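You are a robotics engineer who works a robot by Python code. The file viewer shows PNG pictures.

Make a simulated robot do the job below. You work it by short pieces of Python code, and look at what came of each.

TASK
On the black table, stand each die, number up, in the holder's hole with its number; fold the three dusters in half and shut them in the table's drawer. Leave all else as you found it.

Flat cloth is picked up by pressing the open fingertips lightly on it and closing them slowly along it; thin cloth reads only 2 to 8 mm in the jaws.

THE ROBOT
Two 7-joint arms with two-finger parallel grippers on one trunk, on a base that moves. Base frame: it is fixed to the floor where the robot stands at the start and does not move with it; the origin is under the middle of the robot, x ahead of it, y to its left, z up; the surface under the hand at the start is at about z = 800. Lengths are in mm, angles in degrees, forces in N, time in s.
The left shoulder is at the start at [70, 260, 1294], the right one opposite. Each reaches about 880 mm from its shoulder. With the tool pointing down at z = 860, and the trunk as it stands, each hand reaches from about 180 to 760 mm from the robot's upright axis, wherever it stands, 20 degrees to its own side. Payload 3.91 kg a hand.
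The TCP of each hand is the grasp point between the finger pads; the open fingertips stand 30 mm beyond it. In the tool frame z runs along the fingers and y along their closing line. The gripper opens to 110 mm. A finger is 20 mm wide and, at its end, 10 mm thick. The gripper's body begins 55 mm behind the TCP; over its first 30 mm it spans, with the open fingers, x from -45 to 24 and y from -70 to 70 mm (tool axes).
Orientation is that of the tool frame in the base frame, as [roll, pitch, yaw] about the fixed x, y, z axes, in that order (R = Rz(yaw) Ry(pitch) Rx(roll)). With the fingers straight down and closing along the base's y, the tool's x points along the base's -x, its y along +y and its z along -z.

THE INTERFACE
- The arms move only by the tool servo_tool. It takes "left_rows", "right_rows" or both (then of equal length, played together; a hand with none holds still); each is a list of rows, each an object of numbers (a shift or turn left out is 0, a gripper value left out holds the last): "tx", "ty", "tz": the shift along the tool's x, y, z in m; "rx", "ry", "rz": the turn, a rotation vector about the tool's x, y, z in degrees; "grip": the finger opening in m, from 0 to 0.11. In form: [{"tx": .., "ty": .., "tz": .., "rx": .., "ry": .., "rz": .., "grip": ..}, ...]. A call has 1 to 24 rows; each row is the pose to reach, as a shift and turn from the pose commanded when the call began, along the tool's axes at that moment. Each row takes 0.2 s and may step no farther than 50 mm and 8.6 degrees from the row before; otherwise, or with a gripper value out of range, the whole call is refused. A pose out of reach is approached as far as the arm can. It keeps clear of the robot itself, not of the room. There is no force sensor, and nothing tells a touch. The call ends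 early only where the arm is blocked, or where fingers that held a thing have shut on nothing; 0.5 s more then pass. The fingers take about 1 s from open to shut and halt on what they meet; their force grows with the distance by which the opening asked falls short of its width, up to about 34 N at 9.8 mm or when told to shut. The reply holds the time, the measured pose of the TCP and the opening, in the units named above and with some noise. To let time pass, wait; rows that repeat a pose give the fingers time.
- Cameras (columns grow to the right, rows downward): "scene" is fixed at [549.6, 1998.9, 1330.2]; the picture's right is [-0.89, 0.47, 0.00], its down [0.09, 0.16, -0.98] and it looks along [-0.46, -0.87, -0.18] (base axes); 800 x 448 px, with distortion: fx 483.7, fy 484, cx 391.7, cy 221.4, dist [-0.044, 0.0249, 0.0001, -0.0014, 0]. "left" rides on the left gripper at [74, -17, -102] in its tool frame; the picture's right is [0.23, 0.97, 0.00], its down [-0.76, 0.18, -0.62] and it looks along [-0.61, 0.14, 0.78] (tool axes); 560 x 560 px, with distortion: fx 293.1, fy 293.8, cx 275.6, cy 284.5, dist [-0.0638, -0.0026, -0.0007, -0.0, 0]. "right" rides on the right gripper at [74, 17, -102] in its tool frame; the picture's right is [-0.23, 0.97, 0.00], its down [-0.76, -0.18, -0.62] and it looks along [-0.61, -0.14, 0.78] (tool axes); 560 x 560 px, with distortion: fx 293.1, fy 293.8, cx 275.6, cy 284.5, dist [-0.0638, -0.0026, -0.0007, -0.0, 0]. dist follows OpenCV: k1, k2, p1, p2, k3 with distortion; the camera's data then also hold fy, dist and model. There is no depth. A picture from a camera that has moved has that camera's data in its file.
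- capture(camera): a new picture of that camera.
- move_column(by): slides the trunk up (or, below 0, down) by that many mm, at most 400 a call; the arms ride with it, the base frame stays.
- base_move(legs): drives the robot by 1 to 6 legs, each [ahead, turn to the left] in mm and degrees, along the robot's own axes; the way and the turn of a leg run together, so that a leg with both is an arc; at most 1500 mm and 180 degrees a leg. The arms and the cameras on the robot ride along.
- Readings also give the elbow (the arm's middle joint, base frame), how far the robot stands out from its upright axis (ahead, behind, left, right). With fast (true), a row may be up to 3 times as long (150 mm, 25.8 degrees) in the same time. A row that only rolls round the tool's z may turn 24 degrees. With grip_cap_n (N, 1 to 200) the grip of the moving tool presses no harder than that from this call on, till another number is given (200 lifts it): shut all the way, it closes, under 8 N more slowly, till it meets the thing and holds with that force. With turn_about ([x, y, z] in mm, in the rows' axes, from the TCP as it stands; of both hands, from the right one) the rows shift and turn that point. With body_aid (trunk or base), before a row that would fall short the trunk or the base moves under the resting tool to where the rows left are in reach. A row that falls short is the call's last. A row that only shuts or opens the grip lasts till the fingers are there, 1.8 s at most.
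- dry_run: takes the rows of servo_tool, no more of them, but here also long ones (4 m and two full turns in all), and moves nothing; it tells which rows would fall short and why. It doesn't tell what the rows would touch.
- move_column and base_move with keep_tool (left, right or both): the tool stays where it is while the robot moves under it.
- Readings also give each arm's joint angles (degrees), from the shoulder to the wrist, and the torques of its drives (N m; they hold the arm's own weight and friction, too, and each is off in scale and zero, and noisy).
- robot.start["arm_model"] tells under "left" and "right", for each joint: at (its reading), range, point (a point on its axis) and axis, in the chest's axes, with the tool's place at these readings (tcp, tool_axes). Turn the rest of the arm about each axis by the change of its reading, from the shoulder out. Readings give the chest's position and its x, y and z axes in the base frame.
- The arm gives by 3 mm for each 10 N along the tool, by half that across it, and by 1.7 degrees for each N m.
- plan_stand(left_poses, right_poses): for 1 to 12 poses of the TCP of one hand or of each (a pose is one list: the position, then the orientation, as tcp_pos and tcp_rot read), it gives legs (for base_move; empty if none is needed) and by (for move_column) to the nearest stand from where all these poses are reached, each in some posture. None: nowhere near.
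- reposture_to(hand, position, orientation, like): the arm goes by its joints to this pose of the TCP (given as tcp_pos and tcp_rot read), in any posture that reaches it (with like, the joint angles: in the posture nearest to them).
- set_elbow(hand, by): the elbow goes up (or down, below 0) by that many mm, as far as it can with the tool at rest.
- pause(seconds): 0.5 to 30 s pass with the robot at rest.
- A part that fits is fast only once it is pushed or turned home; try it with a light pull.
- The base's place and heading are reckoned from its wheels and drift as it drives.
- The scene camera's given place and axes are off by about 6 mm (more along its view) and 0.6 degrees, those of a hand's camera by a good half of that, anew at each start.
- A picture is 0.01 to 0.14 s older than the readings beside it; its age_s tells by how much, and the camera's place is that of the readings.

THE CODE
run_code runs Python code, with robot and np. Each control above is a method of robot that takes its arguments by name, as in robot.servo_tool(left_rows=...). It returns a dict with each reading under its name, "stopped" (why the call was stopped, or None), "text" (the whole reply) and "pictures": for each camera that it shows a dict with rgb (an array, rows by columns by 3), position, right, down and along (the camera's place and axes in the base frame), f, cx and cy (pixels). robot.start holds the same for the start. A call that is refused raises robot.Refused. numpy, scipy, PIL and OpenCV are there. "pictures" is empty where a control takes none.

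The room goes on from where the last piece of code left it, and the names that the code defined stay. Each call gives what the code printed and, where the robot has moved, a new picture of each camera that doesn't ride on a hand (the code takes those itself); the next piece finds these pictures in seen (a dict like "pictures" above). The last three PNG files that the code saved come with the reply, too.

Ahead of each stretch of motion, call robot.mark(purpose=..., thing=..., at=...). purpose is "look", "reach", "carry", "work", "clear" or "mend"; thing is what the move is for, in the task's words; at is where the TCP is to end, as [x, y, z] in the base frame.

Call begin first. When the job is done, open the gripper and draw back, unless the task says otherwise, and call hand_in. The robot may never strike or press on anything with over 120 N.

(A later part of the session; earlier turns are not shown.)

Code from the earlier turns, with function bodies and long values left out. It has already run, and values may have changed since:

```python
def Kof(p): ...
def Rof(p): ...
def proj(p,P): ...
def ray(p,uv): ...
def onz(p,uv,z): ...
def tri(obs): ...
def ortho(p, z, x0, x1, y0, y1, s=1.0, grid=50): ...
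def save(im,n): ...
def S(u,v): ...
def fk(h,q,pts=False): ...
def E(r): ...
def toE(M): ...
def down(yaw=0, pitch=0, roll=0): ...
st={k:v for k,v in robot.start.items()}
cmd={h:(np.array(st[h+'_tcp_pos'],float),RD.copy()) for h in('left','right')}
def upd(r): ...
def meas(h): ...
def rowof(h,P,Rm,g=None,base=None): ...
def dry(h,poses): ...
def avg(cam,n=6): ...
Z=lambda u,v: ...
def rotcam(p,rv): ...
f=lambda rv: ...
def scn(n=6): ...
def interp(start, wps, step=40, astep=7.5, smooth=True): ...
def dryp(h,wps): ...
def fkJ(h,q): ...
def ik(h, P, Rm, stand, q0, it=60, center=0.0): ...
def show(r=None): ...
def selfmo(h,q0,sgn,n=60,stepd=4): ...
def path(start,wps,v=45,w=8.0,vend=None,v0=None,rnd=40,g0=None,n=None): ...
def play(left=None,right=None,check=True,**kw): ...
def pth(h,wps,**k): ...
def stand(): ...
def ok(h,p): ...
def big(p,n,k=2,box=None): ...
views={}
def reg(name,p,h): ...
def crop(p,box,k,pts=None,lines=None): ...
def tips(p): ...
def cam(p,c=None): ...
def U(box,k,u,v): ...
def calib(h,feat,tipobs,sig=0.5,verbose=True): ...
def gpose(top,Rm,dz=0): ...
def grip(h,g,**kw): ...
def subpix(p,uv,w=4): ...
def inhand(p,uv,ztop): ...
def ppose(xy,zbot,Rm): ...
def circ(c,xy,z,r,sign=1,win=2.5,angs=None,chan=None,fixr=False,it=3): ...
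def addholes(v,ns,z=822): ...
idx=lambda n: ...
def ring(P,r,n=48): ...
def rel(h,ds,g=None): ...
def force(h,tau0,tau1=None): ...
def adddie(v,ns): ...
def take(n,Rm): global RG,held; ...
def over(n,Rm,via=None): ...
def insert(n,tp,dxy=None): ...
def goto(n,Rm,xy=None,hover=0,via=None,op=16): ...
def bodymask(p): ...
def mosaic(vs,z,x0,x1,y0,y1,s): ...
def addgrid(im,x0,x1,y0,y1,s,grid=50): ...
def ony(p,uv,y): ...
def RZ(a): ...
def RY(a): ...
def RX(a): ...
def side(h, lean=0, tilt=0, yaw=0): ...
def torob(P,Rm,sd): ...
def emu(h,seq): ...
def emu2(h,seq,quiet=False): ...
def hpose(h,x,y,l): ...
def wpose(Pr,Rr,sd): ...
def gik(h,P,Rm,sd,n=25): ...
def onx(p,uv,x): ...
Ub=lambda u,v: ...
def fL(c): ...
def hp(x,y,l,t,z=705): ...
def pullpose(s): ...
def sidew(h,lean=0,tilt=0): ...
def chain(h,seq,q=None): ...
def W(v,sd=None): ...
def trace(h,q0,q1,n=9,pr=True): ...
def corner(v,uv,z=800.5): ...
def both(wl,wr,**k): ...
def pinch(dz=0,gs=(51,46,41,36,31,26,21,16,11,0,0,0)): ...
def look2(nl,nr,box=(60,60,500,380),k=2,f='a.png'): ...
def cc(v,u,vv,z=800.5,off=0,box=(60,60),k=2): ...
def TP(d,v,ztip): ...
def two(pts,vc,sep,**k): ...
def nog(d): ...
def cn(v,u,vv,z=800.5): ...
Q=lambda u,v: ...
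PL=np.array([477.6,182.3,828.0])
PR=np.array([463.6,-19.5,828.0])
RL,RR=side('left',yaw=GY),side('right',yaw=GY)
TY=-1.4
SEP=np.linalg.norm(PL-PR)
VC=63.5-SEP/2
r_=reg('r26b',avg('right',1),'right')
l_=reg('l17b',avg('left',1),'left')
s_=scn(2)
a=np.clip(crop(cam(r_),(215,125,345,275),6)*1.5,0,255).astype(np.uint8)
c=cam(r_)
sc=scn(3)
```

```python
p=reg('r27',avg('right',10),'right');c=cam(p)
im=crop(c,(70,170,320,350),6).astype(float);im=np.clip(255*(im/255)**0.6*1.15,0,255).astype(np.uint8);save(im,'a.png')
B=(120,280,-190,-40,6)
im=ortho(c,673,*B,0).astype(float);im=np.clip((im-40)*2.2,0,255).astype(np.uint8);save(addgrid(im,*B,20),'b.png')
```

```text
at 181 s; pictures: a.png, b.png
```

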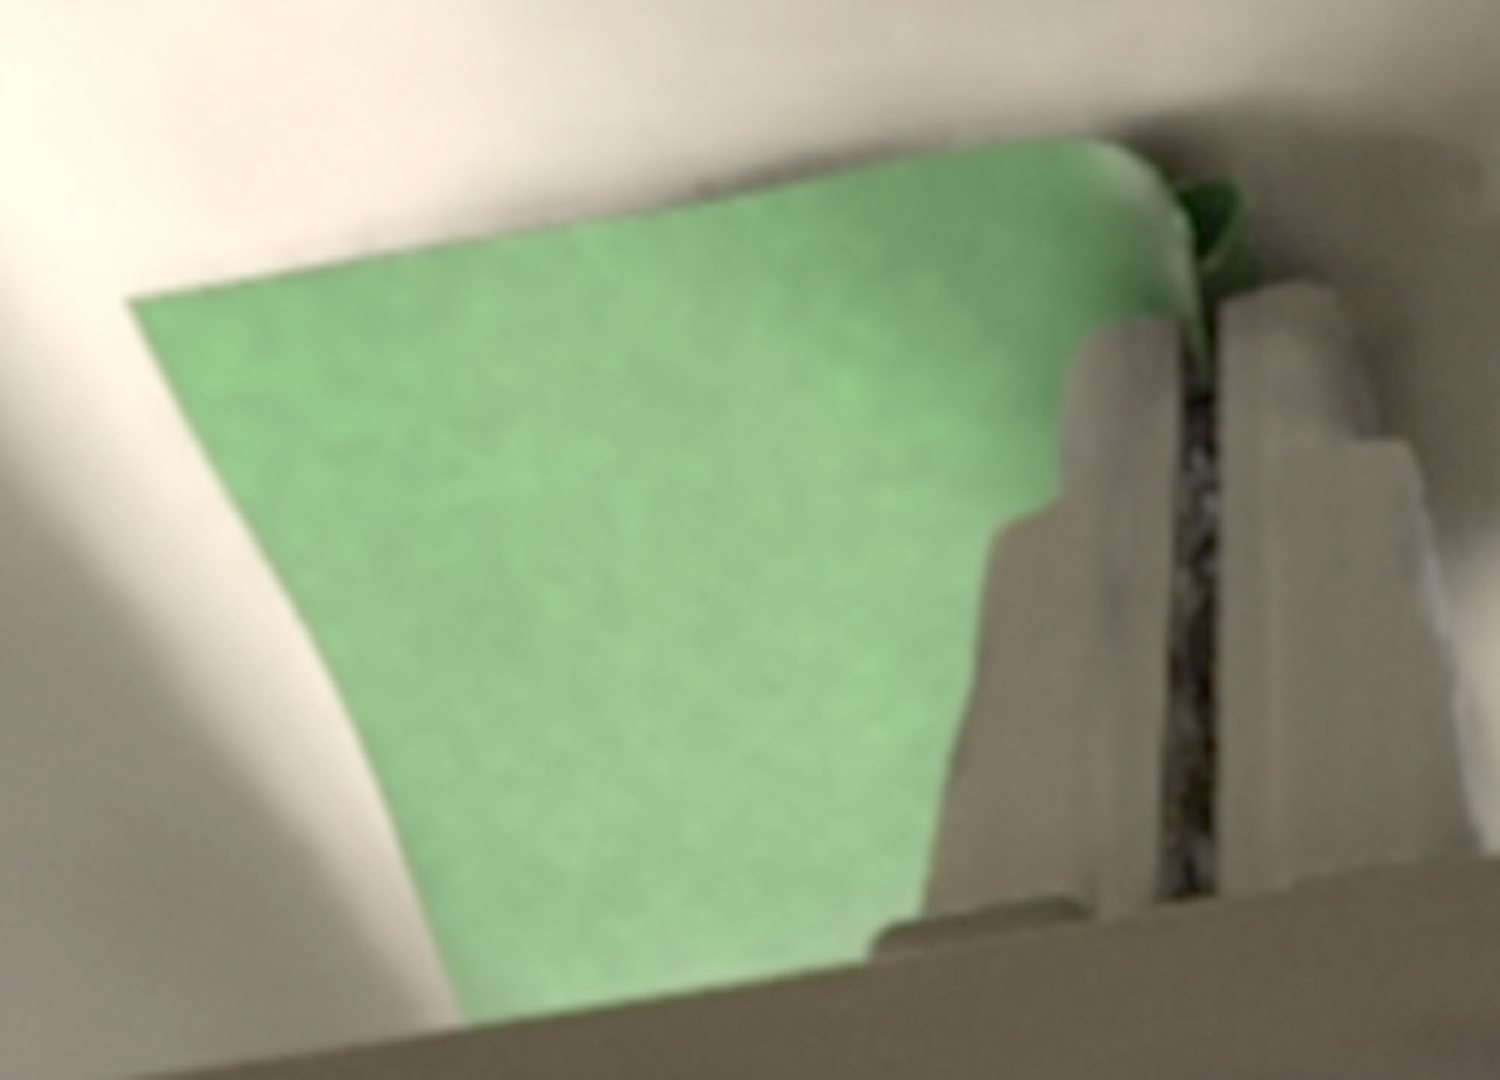

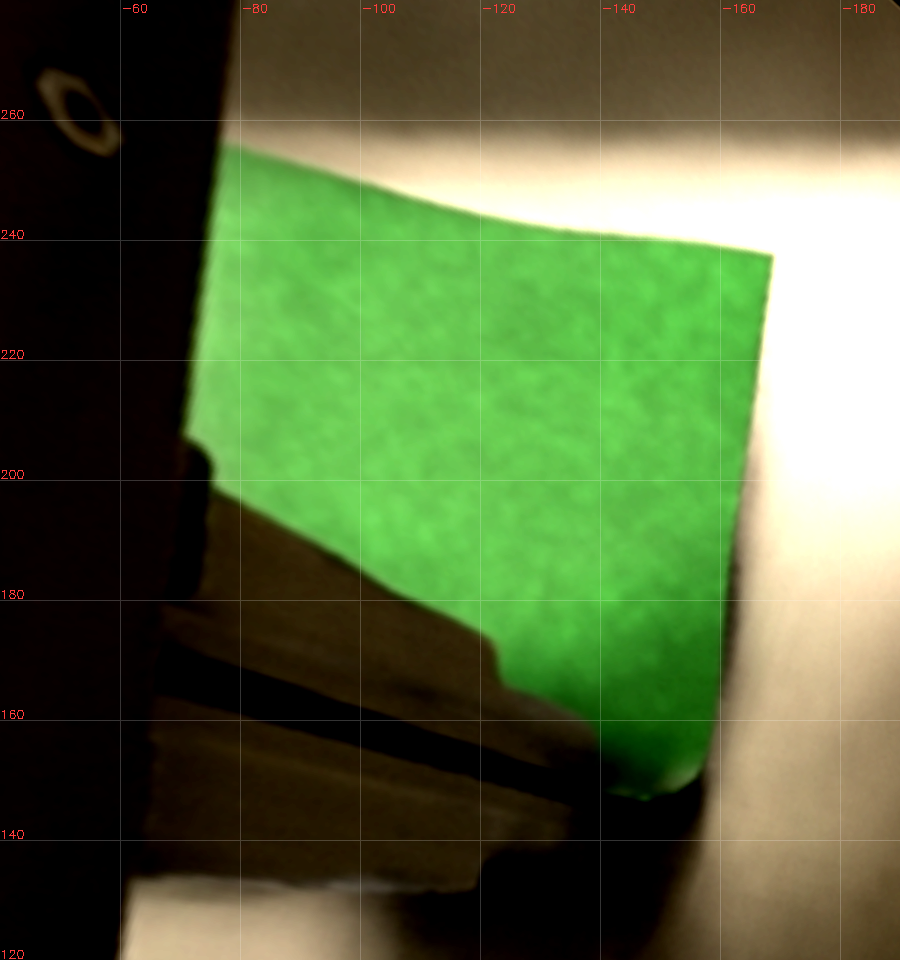

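```python
robot.mark(purpose='clear',thing='green duster',at=TP(-130,VC+SEP/2,850).tolist())
play(**{h:[(cmd[h][0],cmd[h][1],15)] for h in cmd})
play(**nog(two([(-188,680,-11),(-201,681,-15),(-196,720,-13),(-130,835,0)],VC,SEP,v=30,v0=6,vend=10,rnd=14)))
look2('l19','r28',box=(0,0,560,380),k=1.6)
B=(70,320,-220,130,2.5)
save(np.hstack([addgrid(ortho(cam(views[v]),673,*B,0),*B,50) for v in('l19','r28')]),'b.png')
```

```text
left at [155.5  68.  713.3] err [ 0.4  0.3 -0.5] rot err [-0.   0.  -0.2] g 14.8 q [70, 13, -126, 108, -58, -25, 71]
right at [ 150.3 -134.3  713.5] err [ 0.1  0.3 -0.3] rot err [-0.  -0.1  0.1] g 15.1 q [65, -2, -126, 110, -60, -31, 131]
left at [195.9  66.9 865.1] err [-0.1  0.2  0.1] rot err [-0.1 -0.2 -0.1] g 14.8 q [89, 14, -118, 128, -68, -18, 89]
right at [ 191.2 -135.5  865.1] err [0.2 0.1 0.1] rot err [ 0.1 -0.2 -0.1] g 15.1 q [88, -6, -118, 132, -70, -20, 157]
at 183 s; pictures: scene, a.png, b.png
```

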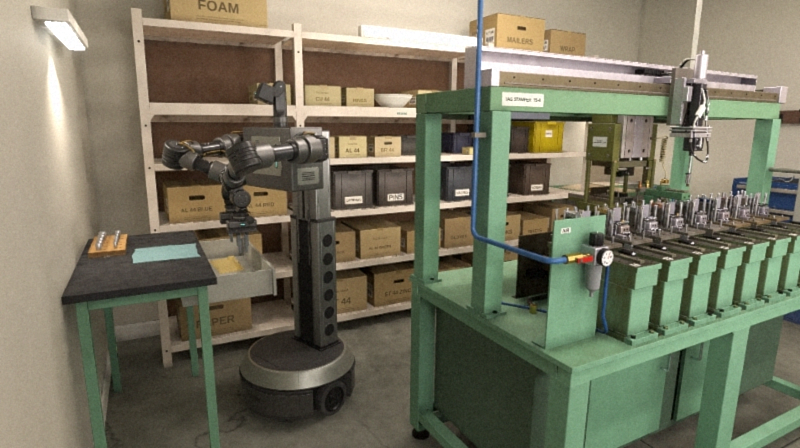

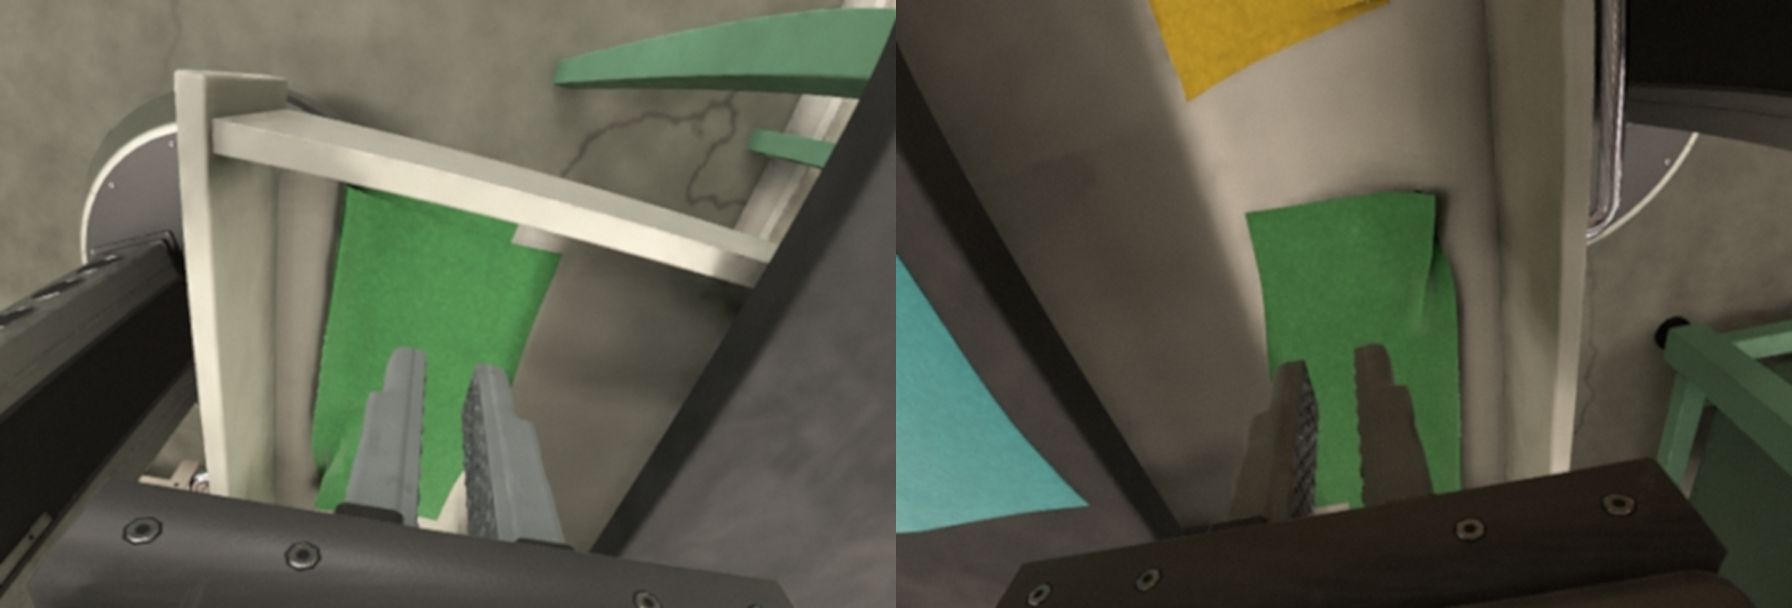

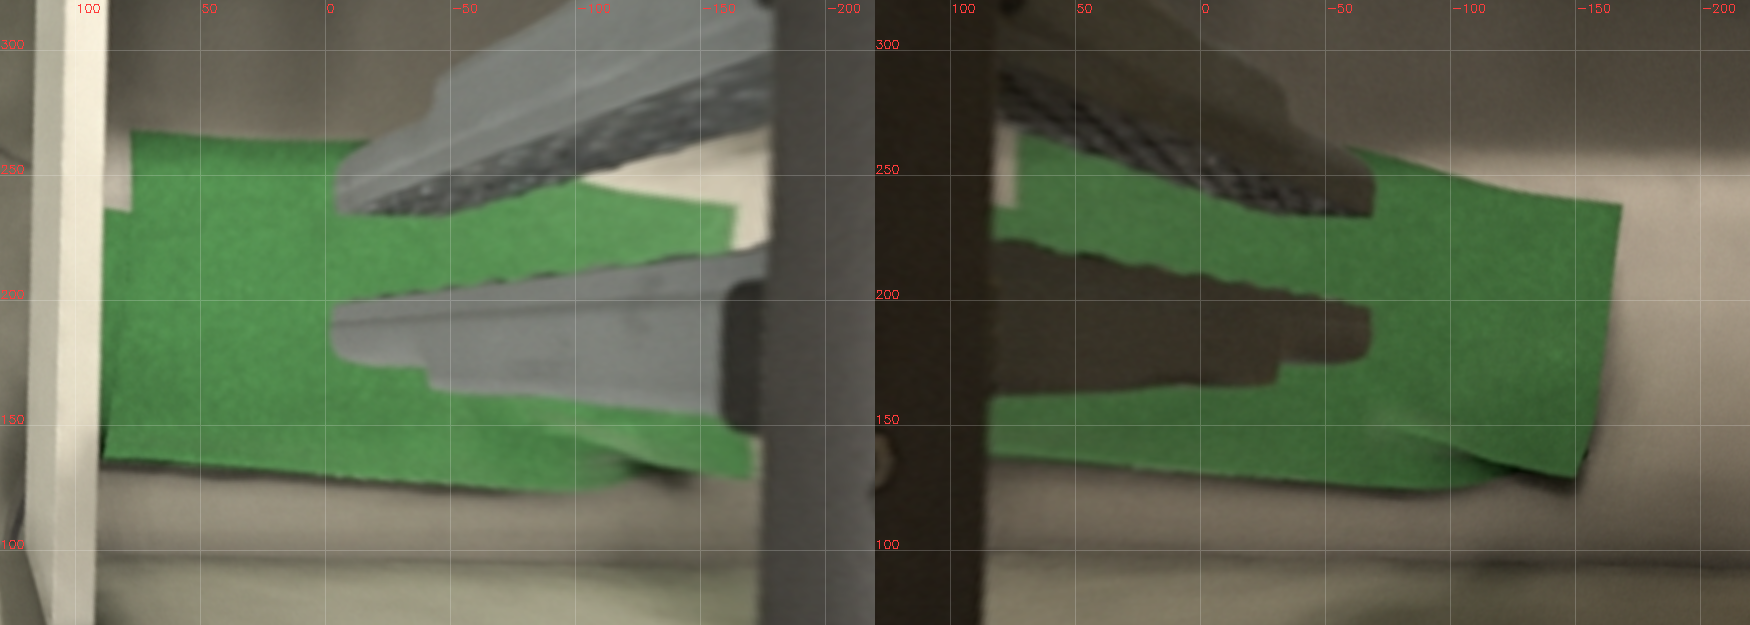

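```python
p=reg('r28',avg('right',16),'right');q=reg('l19',avg('left',16),'left')
def enh(im,lo,hi): return np.clip((im.astype(float)-lo)/(hi-lo)*255,0,255).astype(np.uint8)
a=crop(cam(p),(205,105,365,325),5);b=crop(cam(q),(185,105,365,325),5)
save(np.hstack([enh(b[...,1],70,150),enh(a[...,1],70,135)]),'a.png')
save(np.hstack([enh(b,0,180),enh(a,0,170)]),'b.png')
cl,cr=cam(q),cam(p)
print('fold right end',tri([(cl,Q(316,508)),(cr,Q(1436,195))]))
print('top FR',tri([(cl,Q(437,519)),(cr,Q(1245,213))]))
```

```text
fold right end (array([ 131.77547276, -152.94788461,  689.89542452]), [0.7889453602897343, 1.2241635146596945])
top FR (array([ 239.20743767, -167.91175478,  668.16894238]), [0.023709256639121094, 0.036548208978014134])
at 183 s; pictures: a.png, b.png
```

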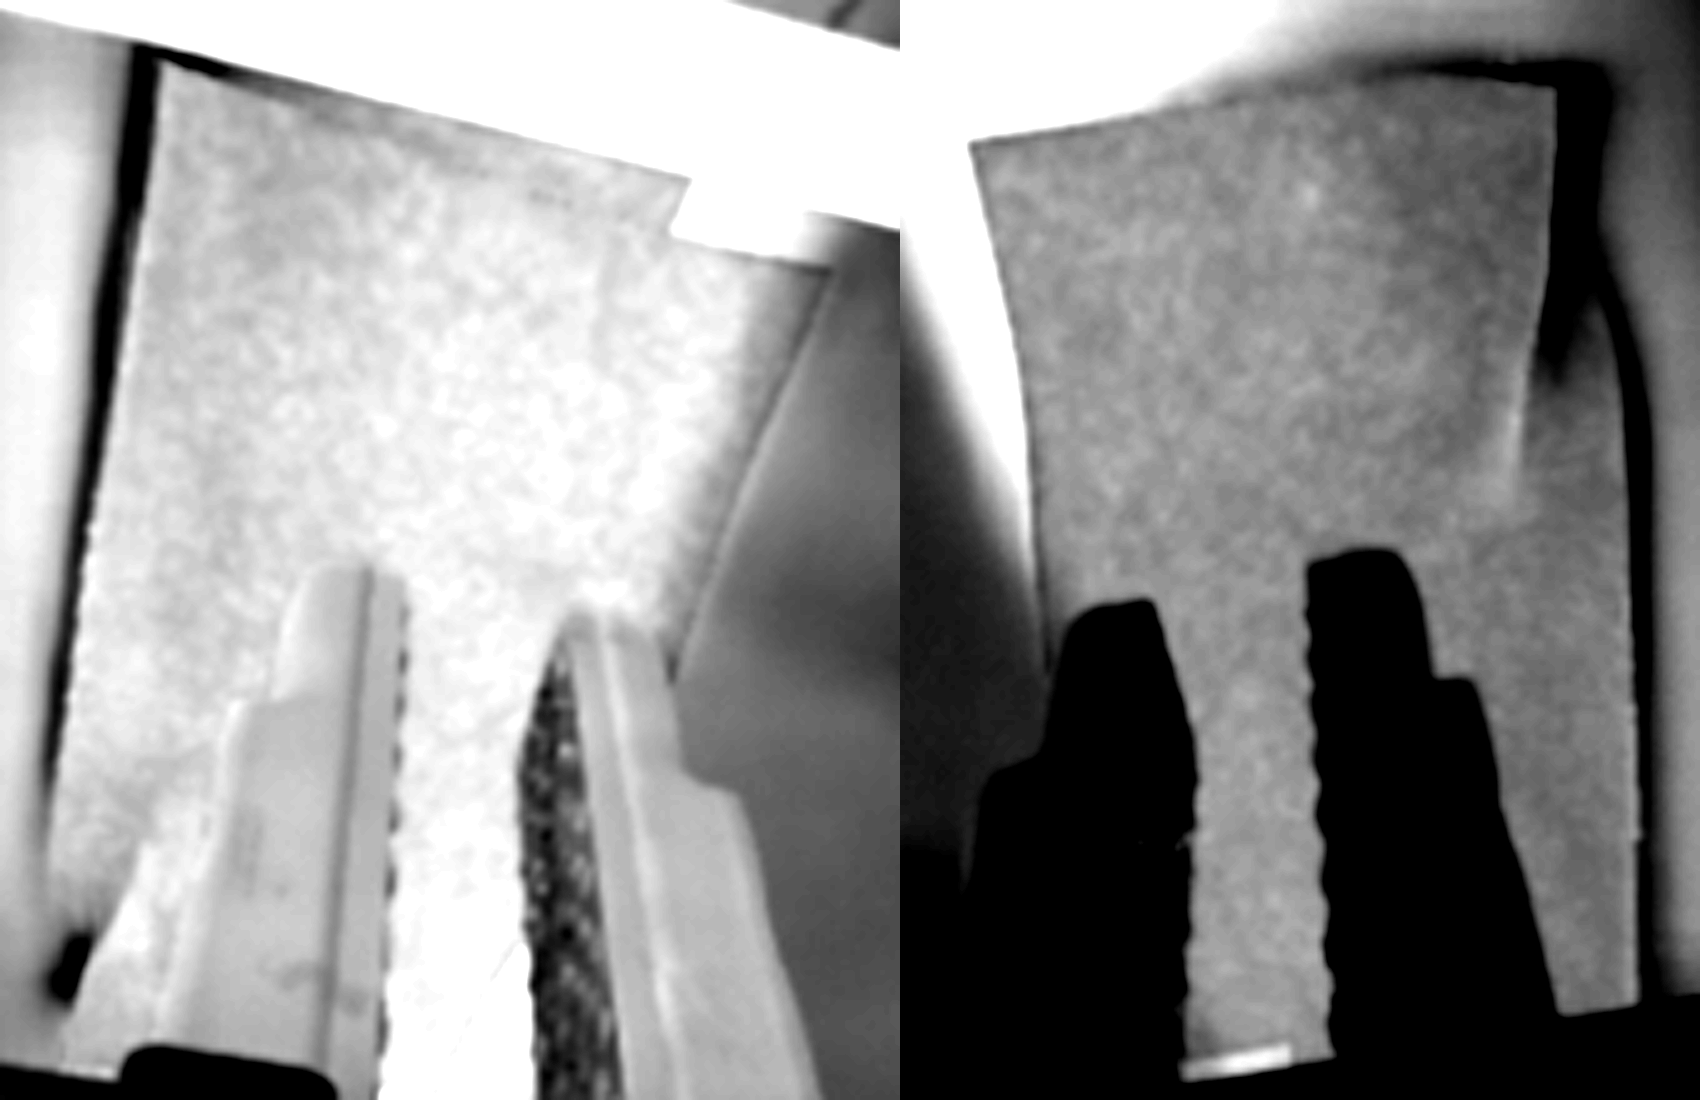

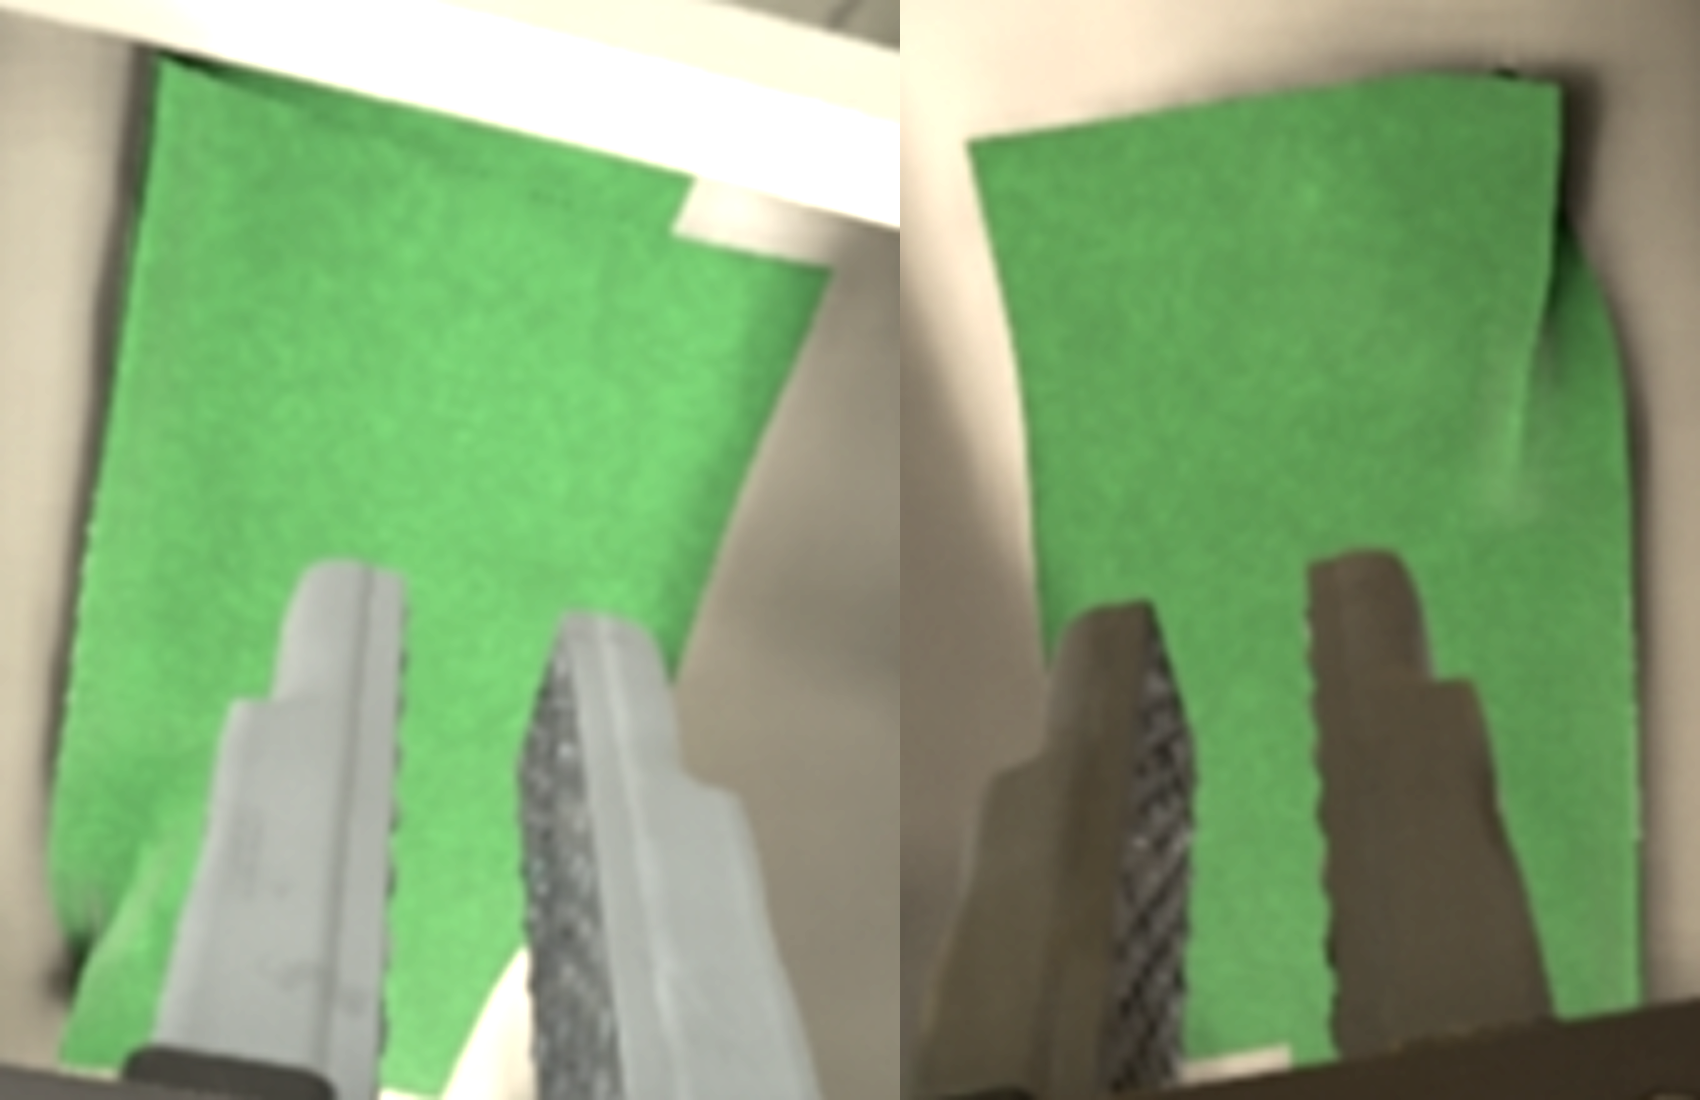

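```python
Rm=sidew('left',-4)
def tipat(x,y,z,Rm): return np.array([x,y,z])-Rm[:,2]*30
robot.mark(purpose='mend',thing='green duster',at=tipat(175,58,672,Rm).tolist())
play(left=[(P,R_,None) for P,R_,g in pth('left',[(tipat(200,48,700,Rm),Rm),(tipat(200,48,672,Rm),Rm)],vend=2.5,rnd=20)])
look2('l20','r29',box=(0,0,560,380),k=1.6)
```

```text
left at [202.1  48.4 702. ] err [0.  0.5 0.1] rot err [ 0.1 -0.1 -0. ] g 14.8 q [70, 9, -125, 99, -56, -22, 68]
at 185 s; pictures: scene, a.png
```

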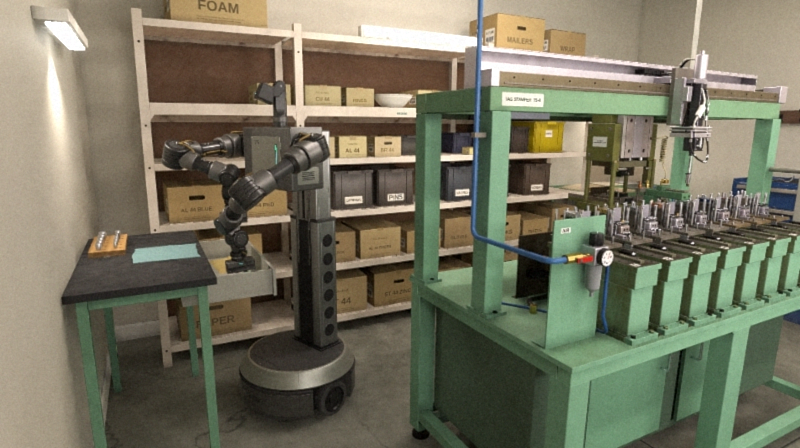

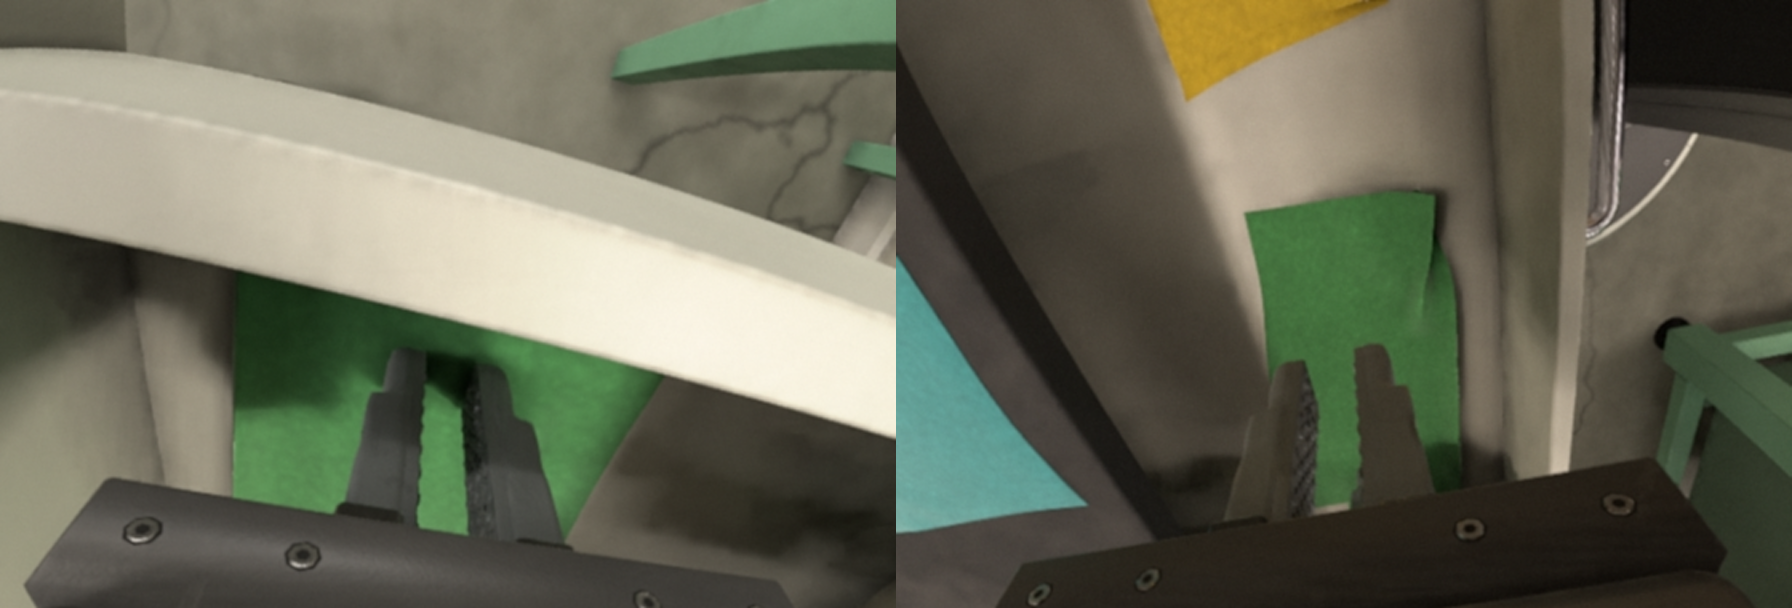

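```python
for k in range(3):
    play(left=rel('left',[(0,0,-1.8)]))
    e=meas('left')[0][2]-cmd['left'][0][2]
    if e>0.6: break
print('give',e,'tips',meas('left')[0][2]-30)
dz=max(0,e-1.0)
play(left=rel('left',[(-4,1.4,dz),(-9,3,dz),(-15,5,dz)]))
look2('l21','r30',box=(0,0,560,380),k=1.6)
```

```text
left at [202.1  48.3 701.7] err [0.  0.4 1.6] rot err [ 0.1 -0.2 -0. ] g 14.8 q [70, 9, -125, 99, -56, -22, 68]
give 1.5730784922052408 tips 671.7
left at [188.   52.3 701.8] err [ 0.9 -0.6  1.1] rot err [-0.  -0.3 -0.1] g 14.8 q [69, 10, -126, 102, -56, -24, 68]
at 186 s; pictures: scene, a.png
```

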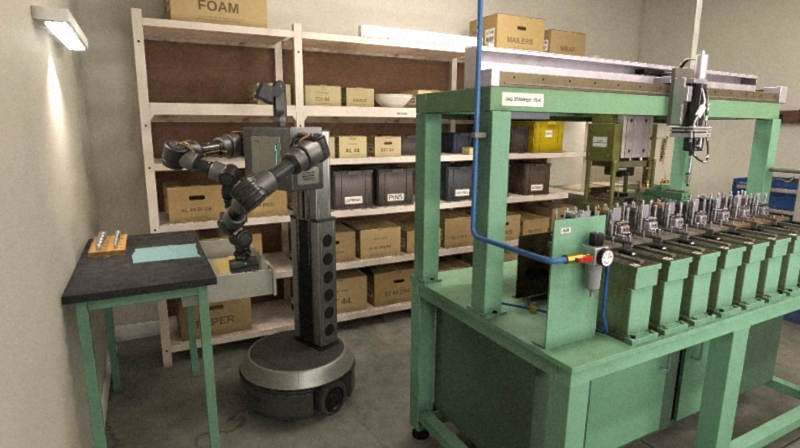

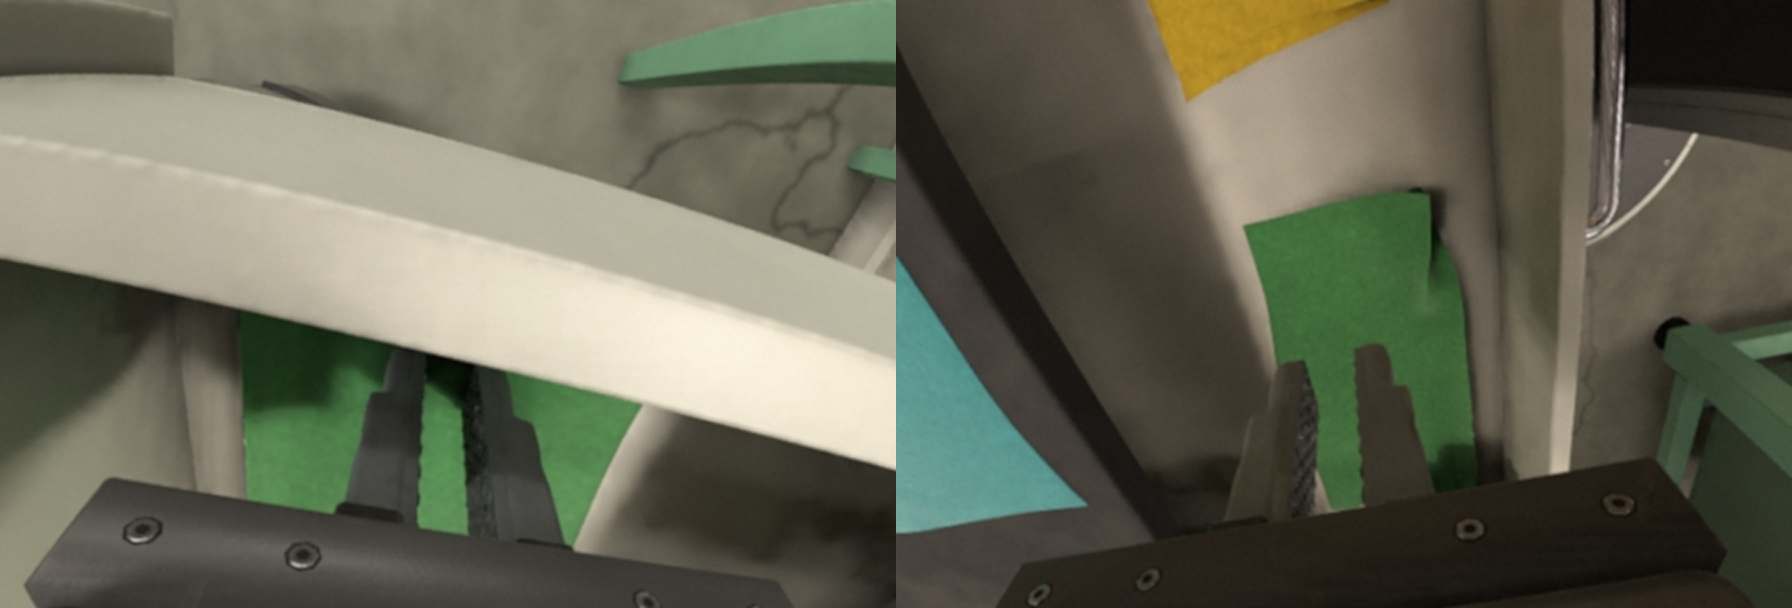

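```python
p=reg('r30',avg('right',8),'right')
B=(90,300,-200,130,2.6)
save(np.hstack([addgrid(ortho(cam(views[v]),671,*B,0),*B,50) for v in('r29','r30')]),'b.png')
B=(90,300,-60,130,4)
save(np.hstack([addgrid(ortho(cam(views[v]),671,*B,0),*B,50) for v in('l20','l21')]),'a.png')
```

```text
at 186 s; pictures: b.png, a.png
```

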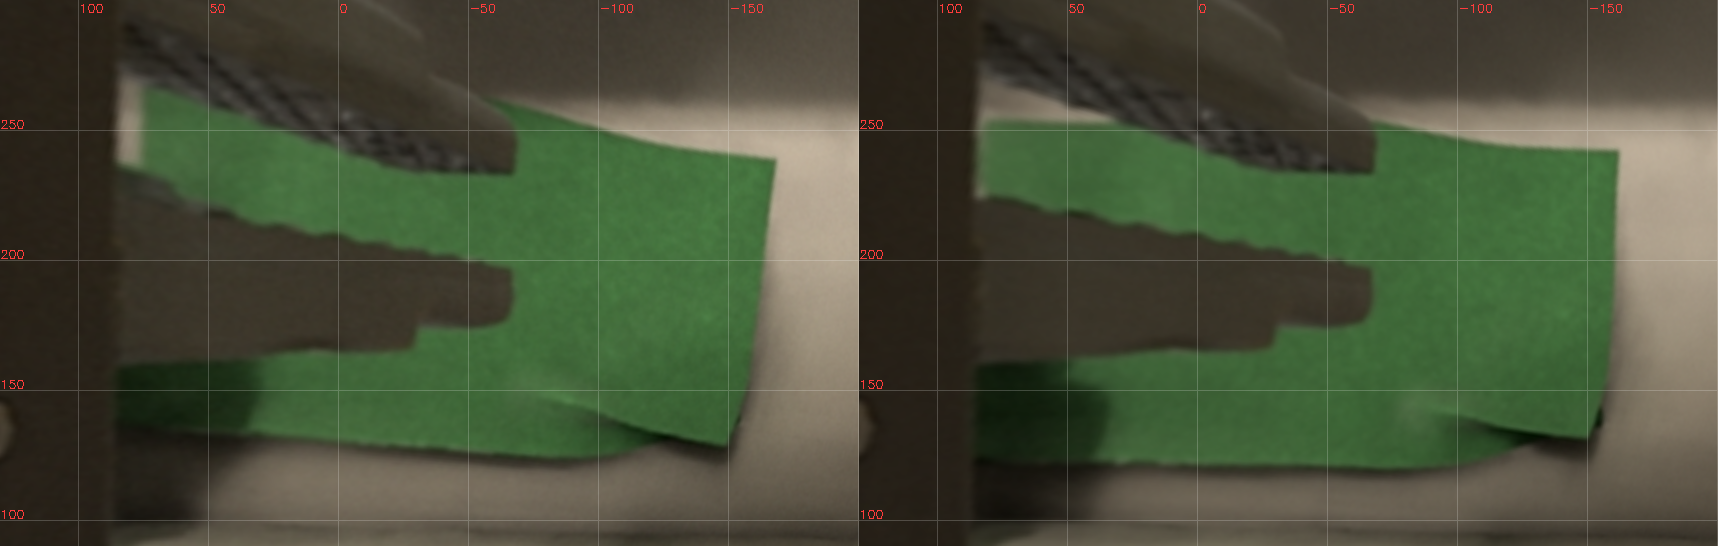

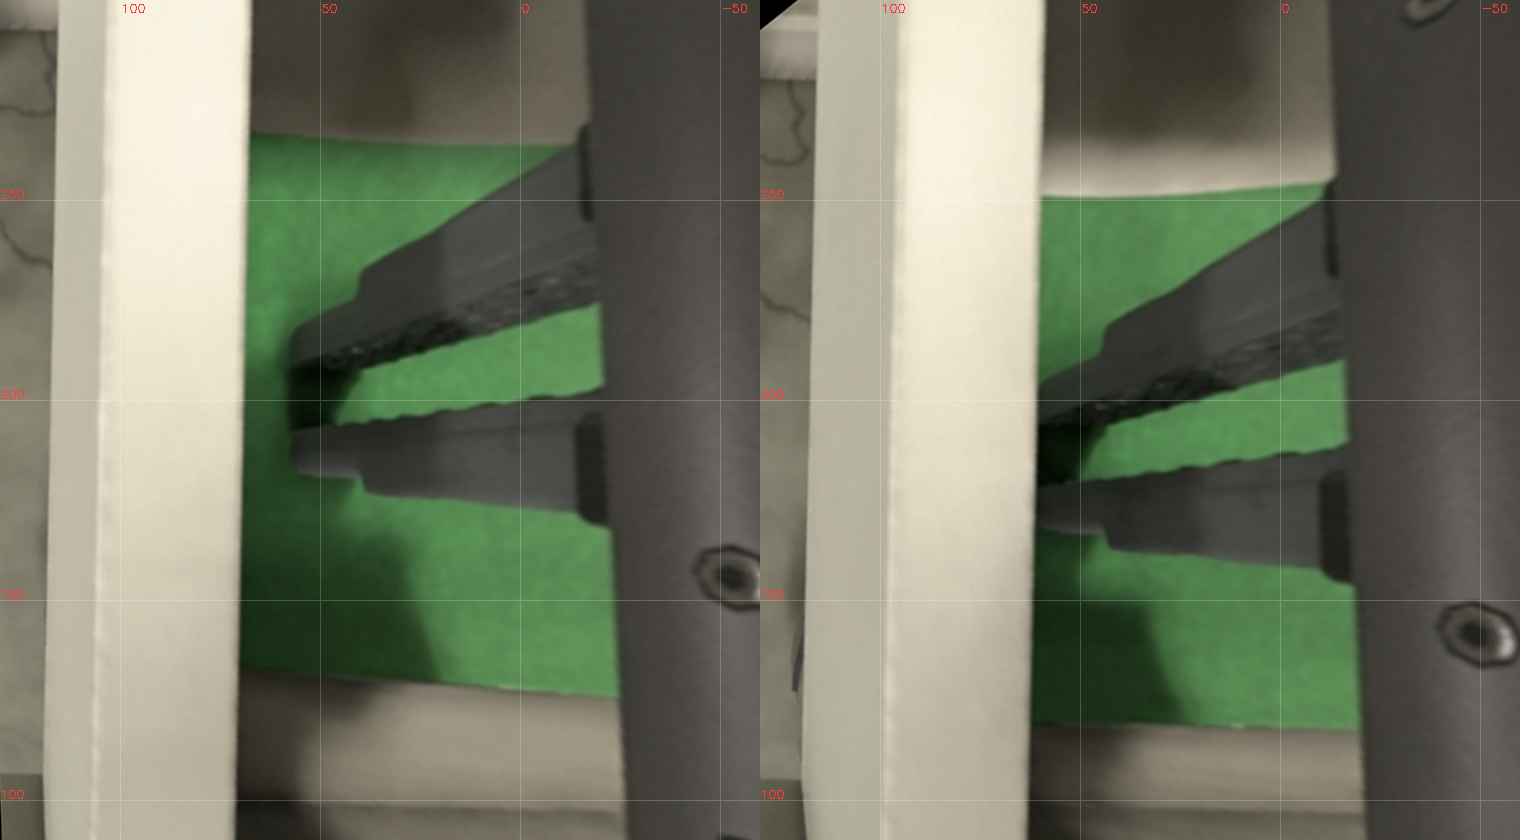

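```python
R1=sidew('left',12)
def nearedge(x,y,z,Rm):  # pose that puts the near finger's outer lower edge at this point
    s=-1 if Rm[0,1]>0 else 1
    return np.array([x,y,z])-Rm[:,2]*30-s*Rm[:,1]*16
a=cmd['left'][0]
robot.mark(purpose='mend',thing='green duster',at=nearedge(227,52,669,R1).tolist())
play(left=[(P,R_,None) for P,R_,g in pth('left',[(a+[0,0,14],cmd['left'][1]),(nearedge(246,45,684,R1),R1),(nearedge(246,45,669.3,R1),R1)],vend=2.5,rnd=12,v=25)])
for k in range(2):
    e=meas('left')[0][2]-cmd['left'][0][2]
    if e>0.6: break
    play(left=rel('left',[(0,0,-1.5)]))
e=meas('left')[0][2]-cmd['left'][0][2];print('give',e)
look2('l22','r31',box=(0,0,560,380),k=1.6)
```

```text
left at [255.7  44.5 703.3] err [ 0.3 -0.3  1.3] rot err [-0.  -0.1 -0.1] g 14.8 q [70, 10, -126, 100, -48, -37, 62]
give 1.328984924901647
at 188 s; pictures: scene, a.png
```

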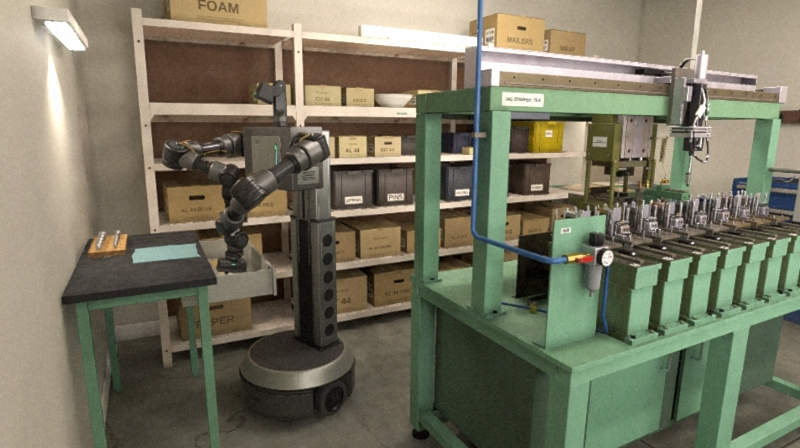

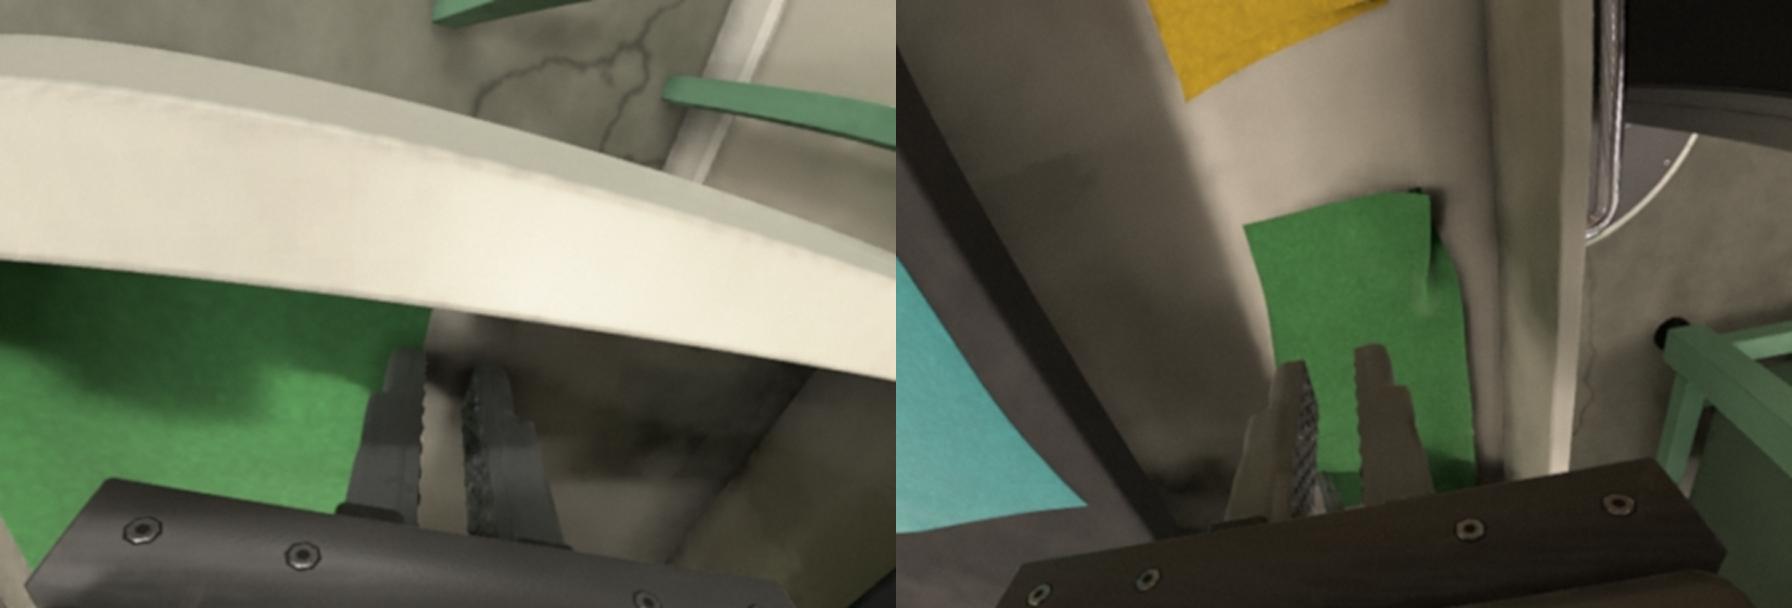

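```python
play(left=rel('left',[(-3,0.7,0.2),(-8,2,0.2),(-13,3.2,0.2),(-17,4.2,0.2),(-20,5,0.2)]))
look2('l23','r32',box=(0,0,560,380),k=1.6)
a=cmd['left'][0]
play(left=[(P,R_,None) for P,R_,g in pth('left',[(a+[0,0,25],cmd['left'][1]),(np.array([205,50,865.]),sidew('left'))],vend=10,rnd=20)])
p=reg('r33',avg('right',8),'right');q=reg('l24',avg('left',8),'left')
B=(70,320,-220,130,2.5)
save(np.hstack([addgrid(ortho(cam(views[v]),671,*B,0),*B,50) for v in('l24','r33')]),'b.png')
```

```text
left at [236.3  50.  703.3] err [0.9 0.2 1.1] rot err [-0.  -0.2 -0. ] g 14.8 q [67, 13, -123, 103, -50, -41, 62]
left at [204.5  50.2 864.7] err [-0.5  0.2 -0.3] rot err [-0.  -0.1 -0.1] g 14.8 q [86, 12, -114, 126, -72, -17, 90]
at 190 s; pictures: scene, a.png, b.png
```

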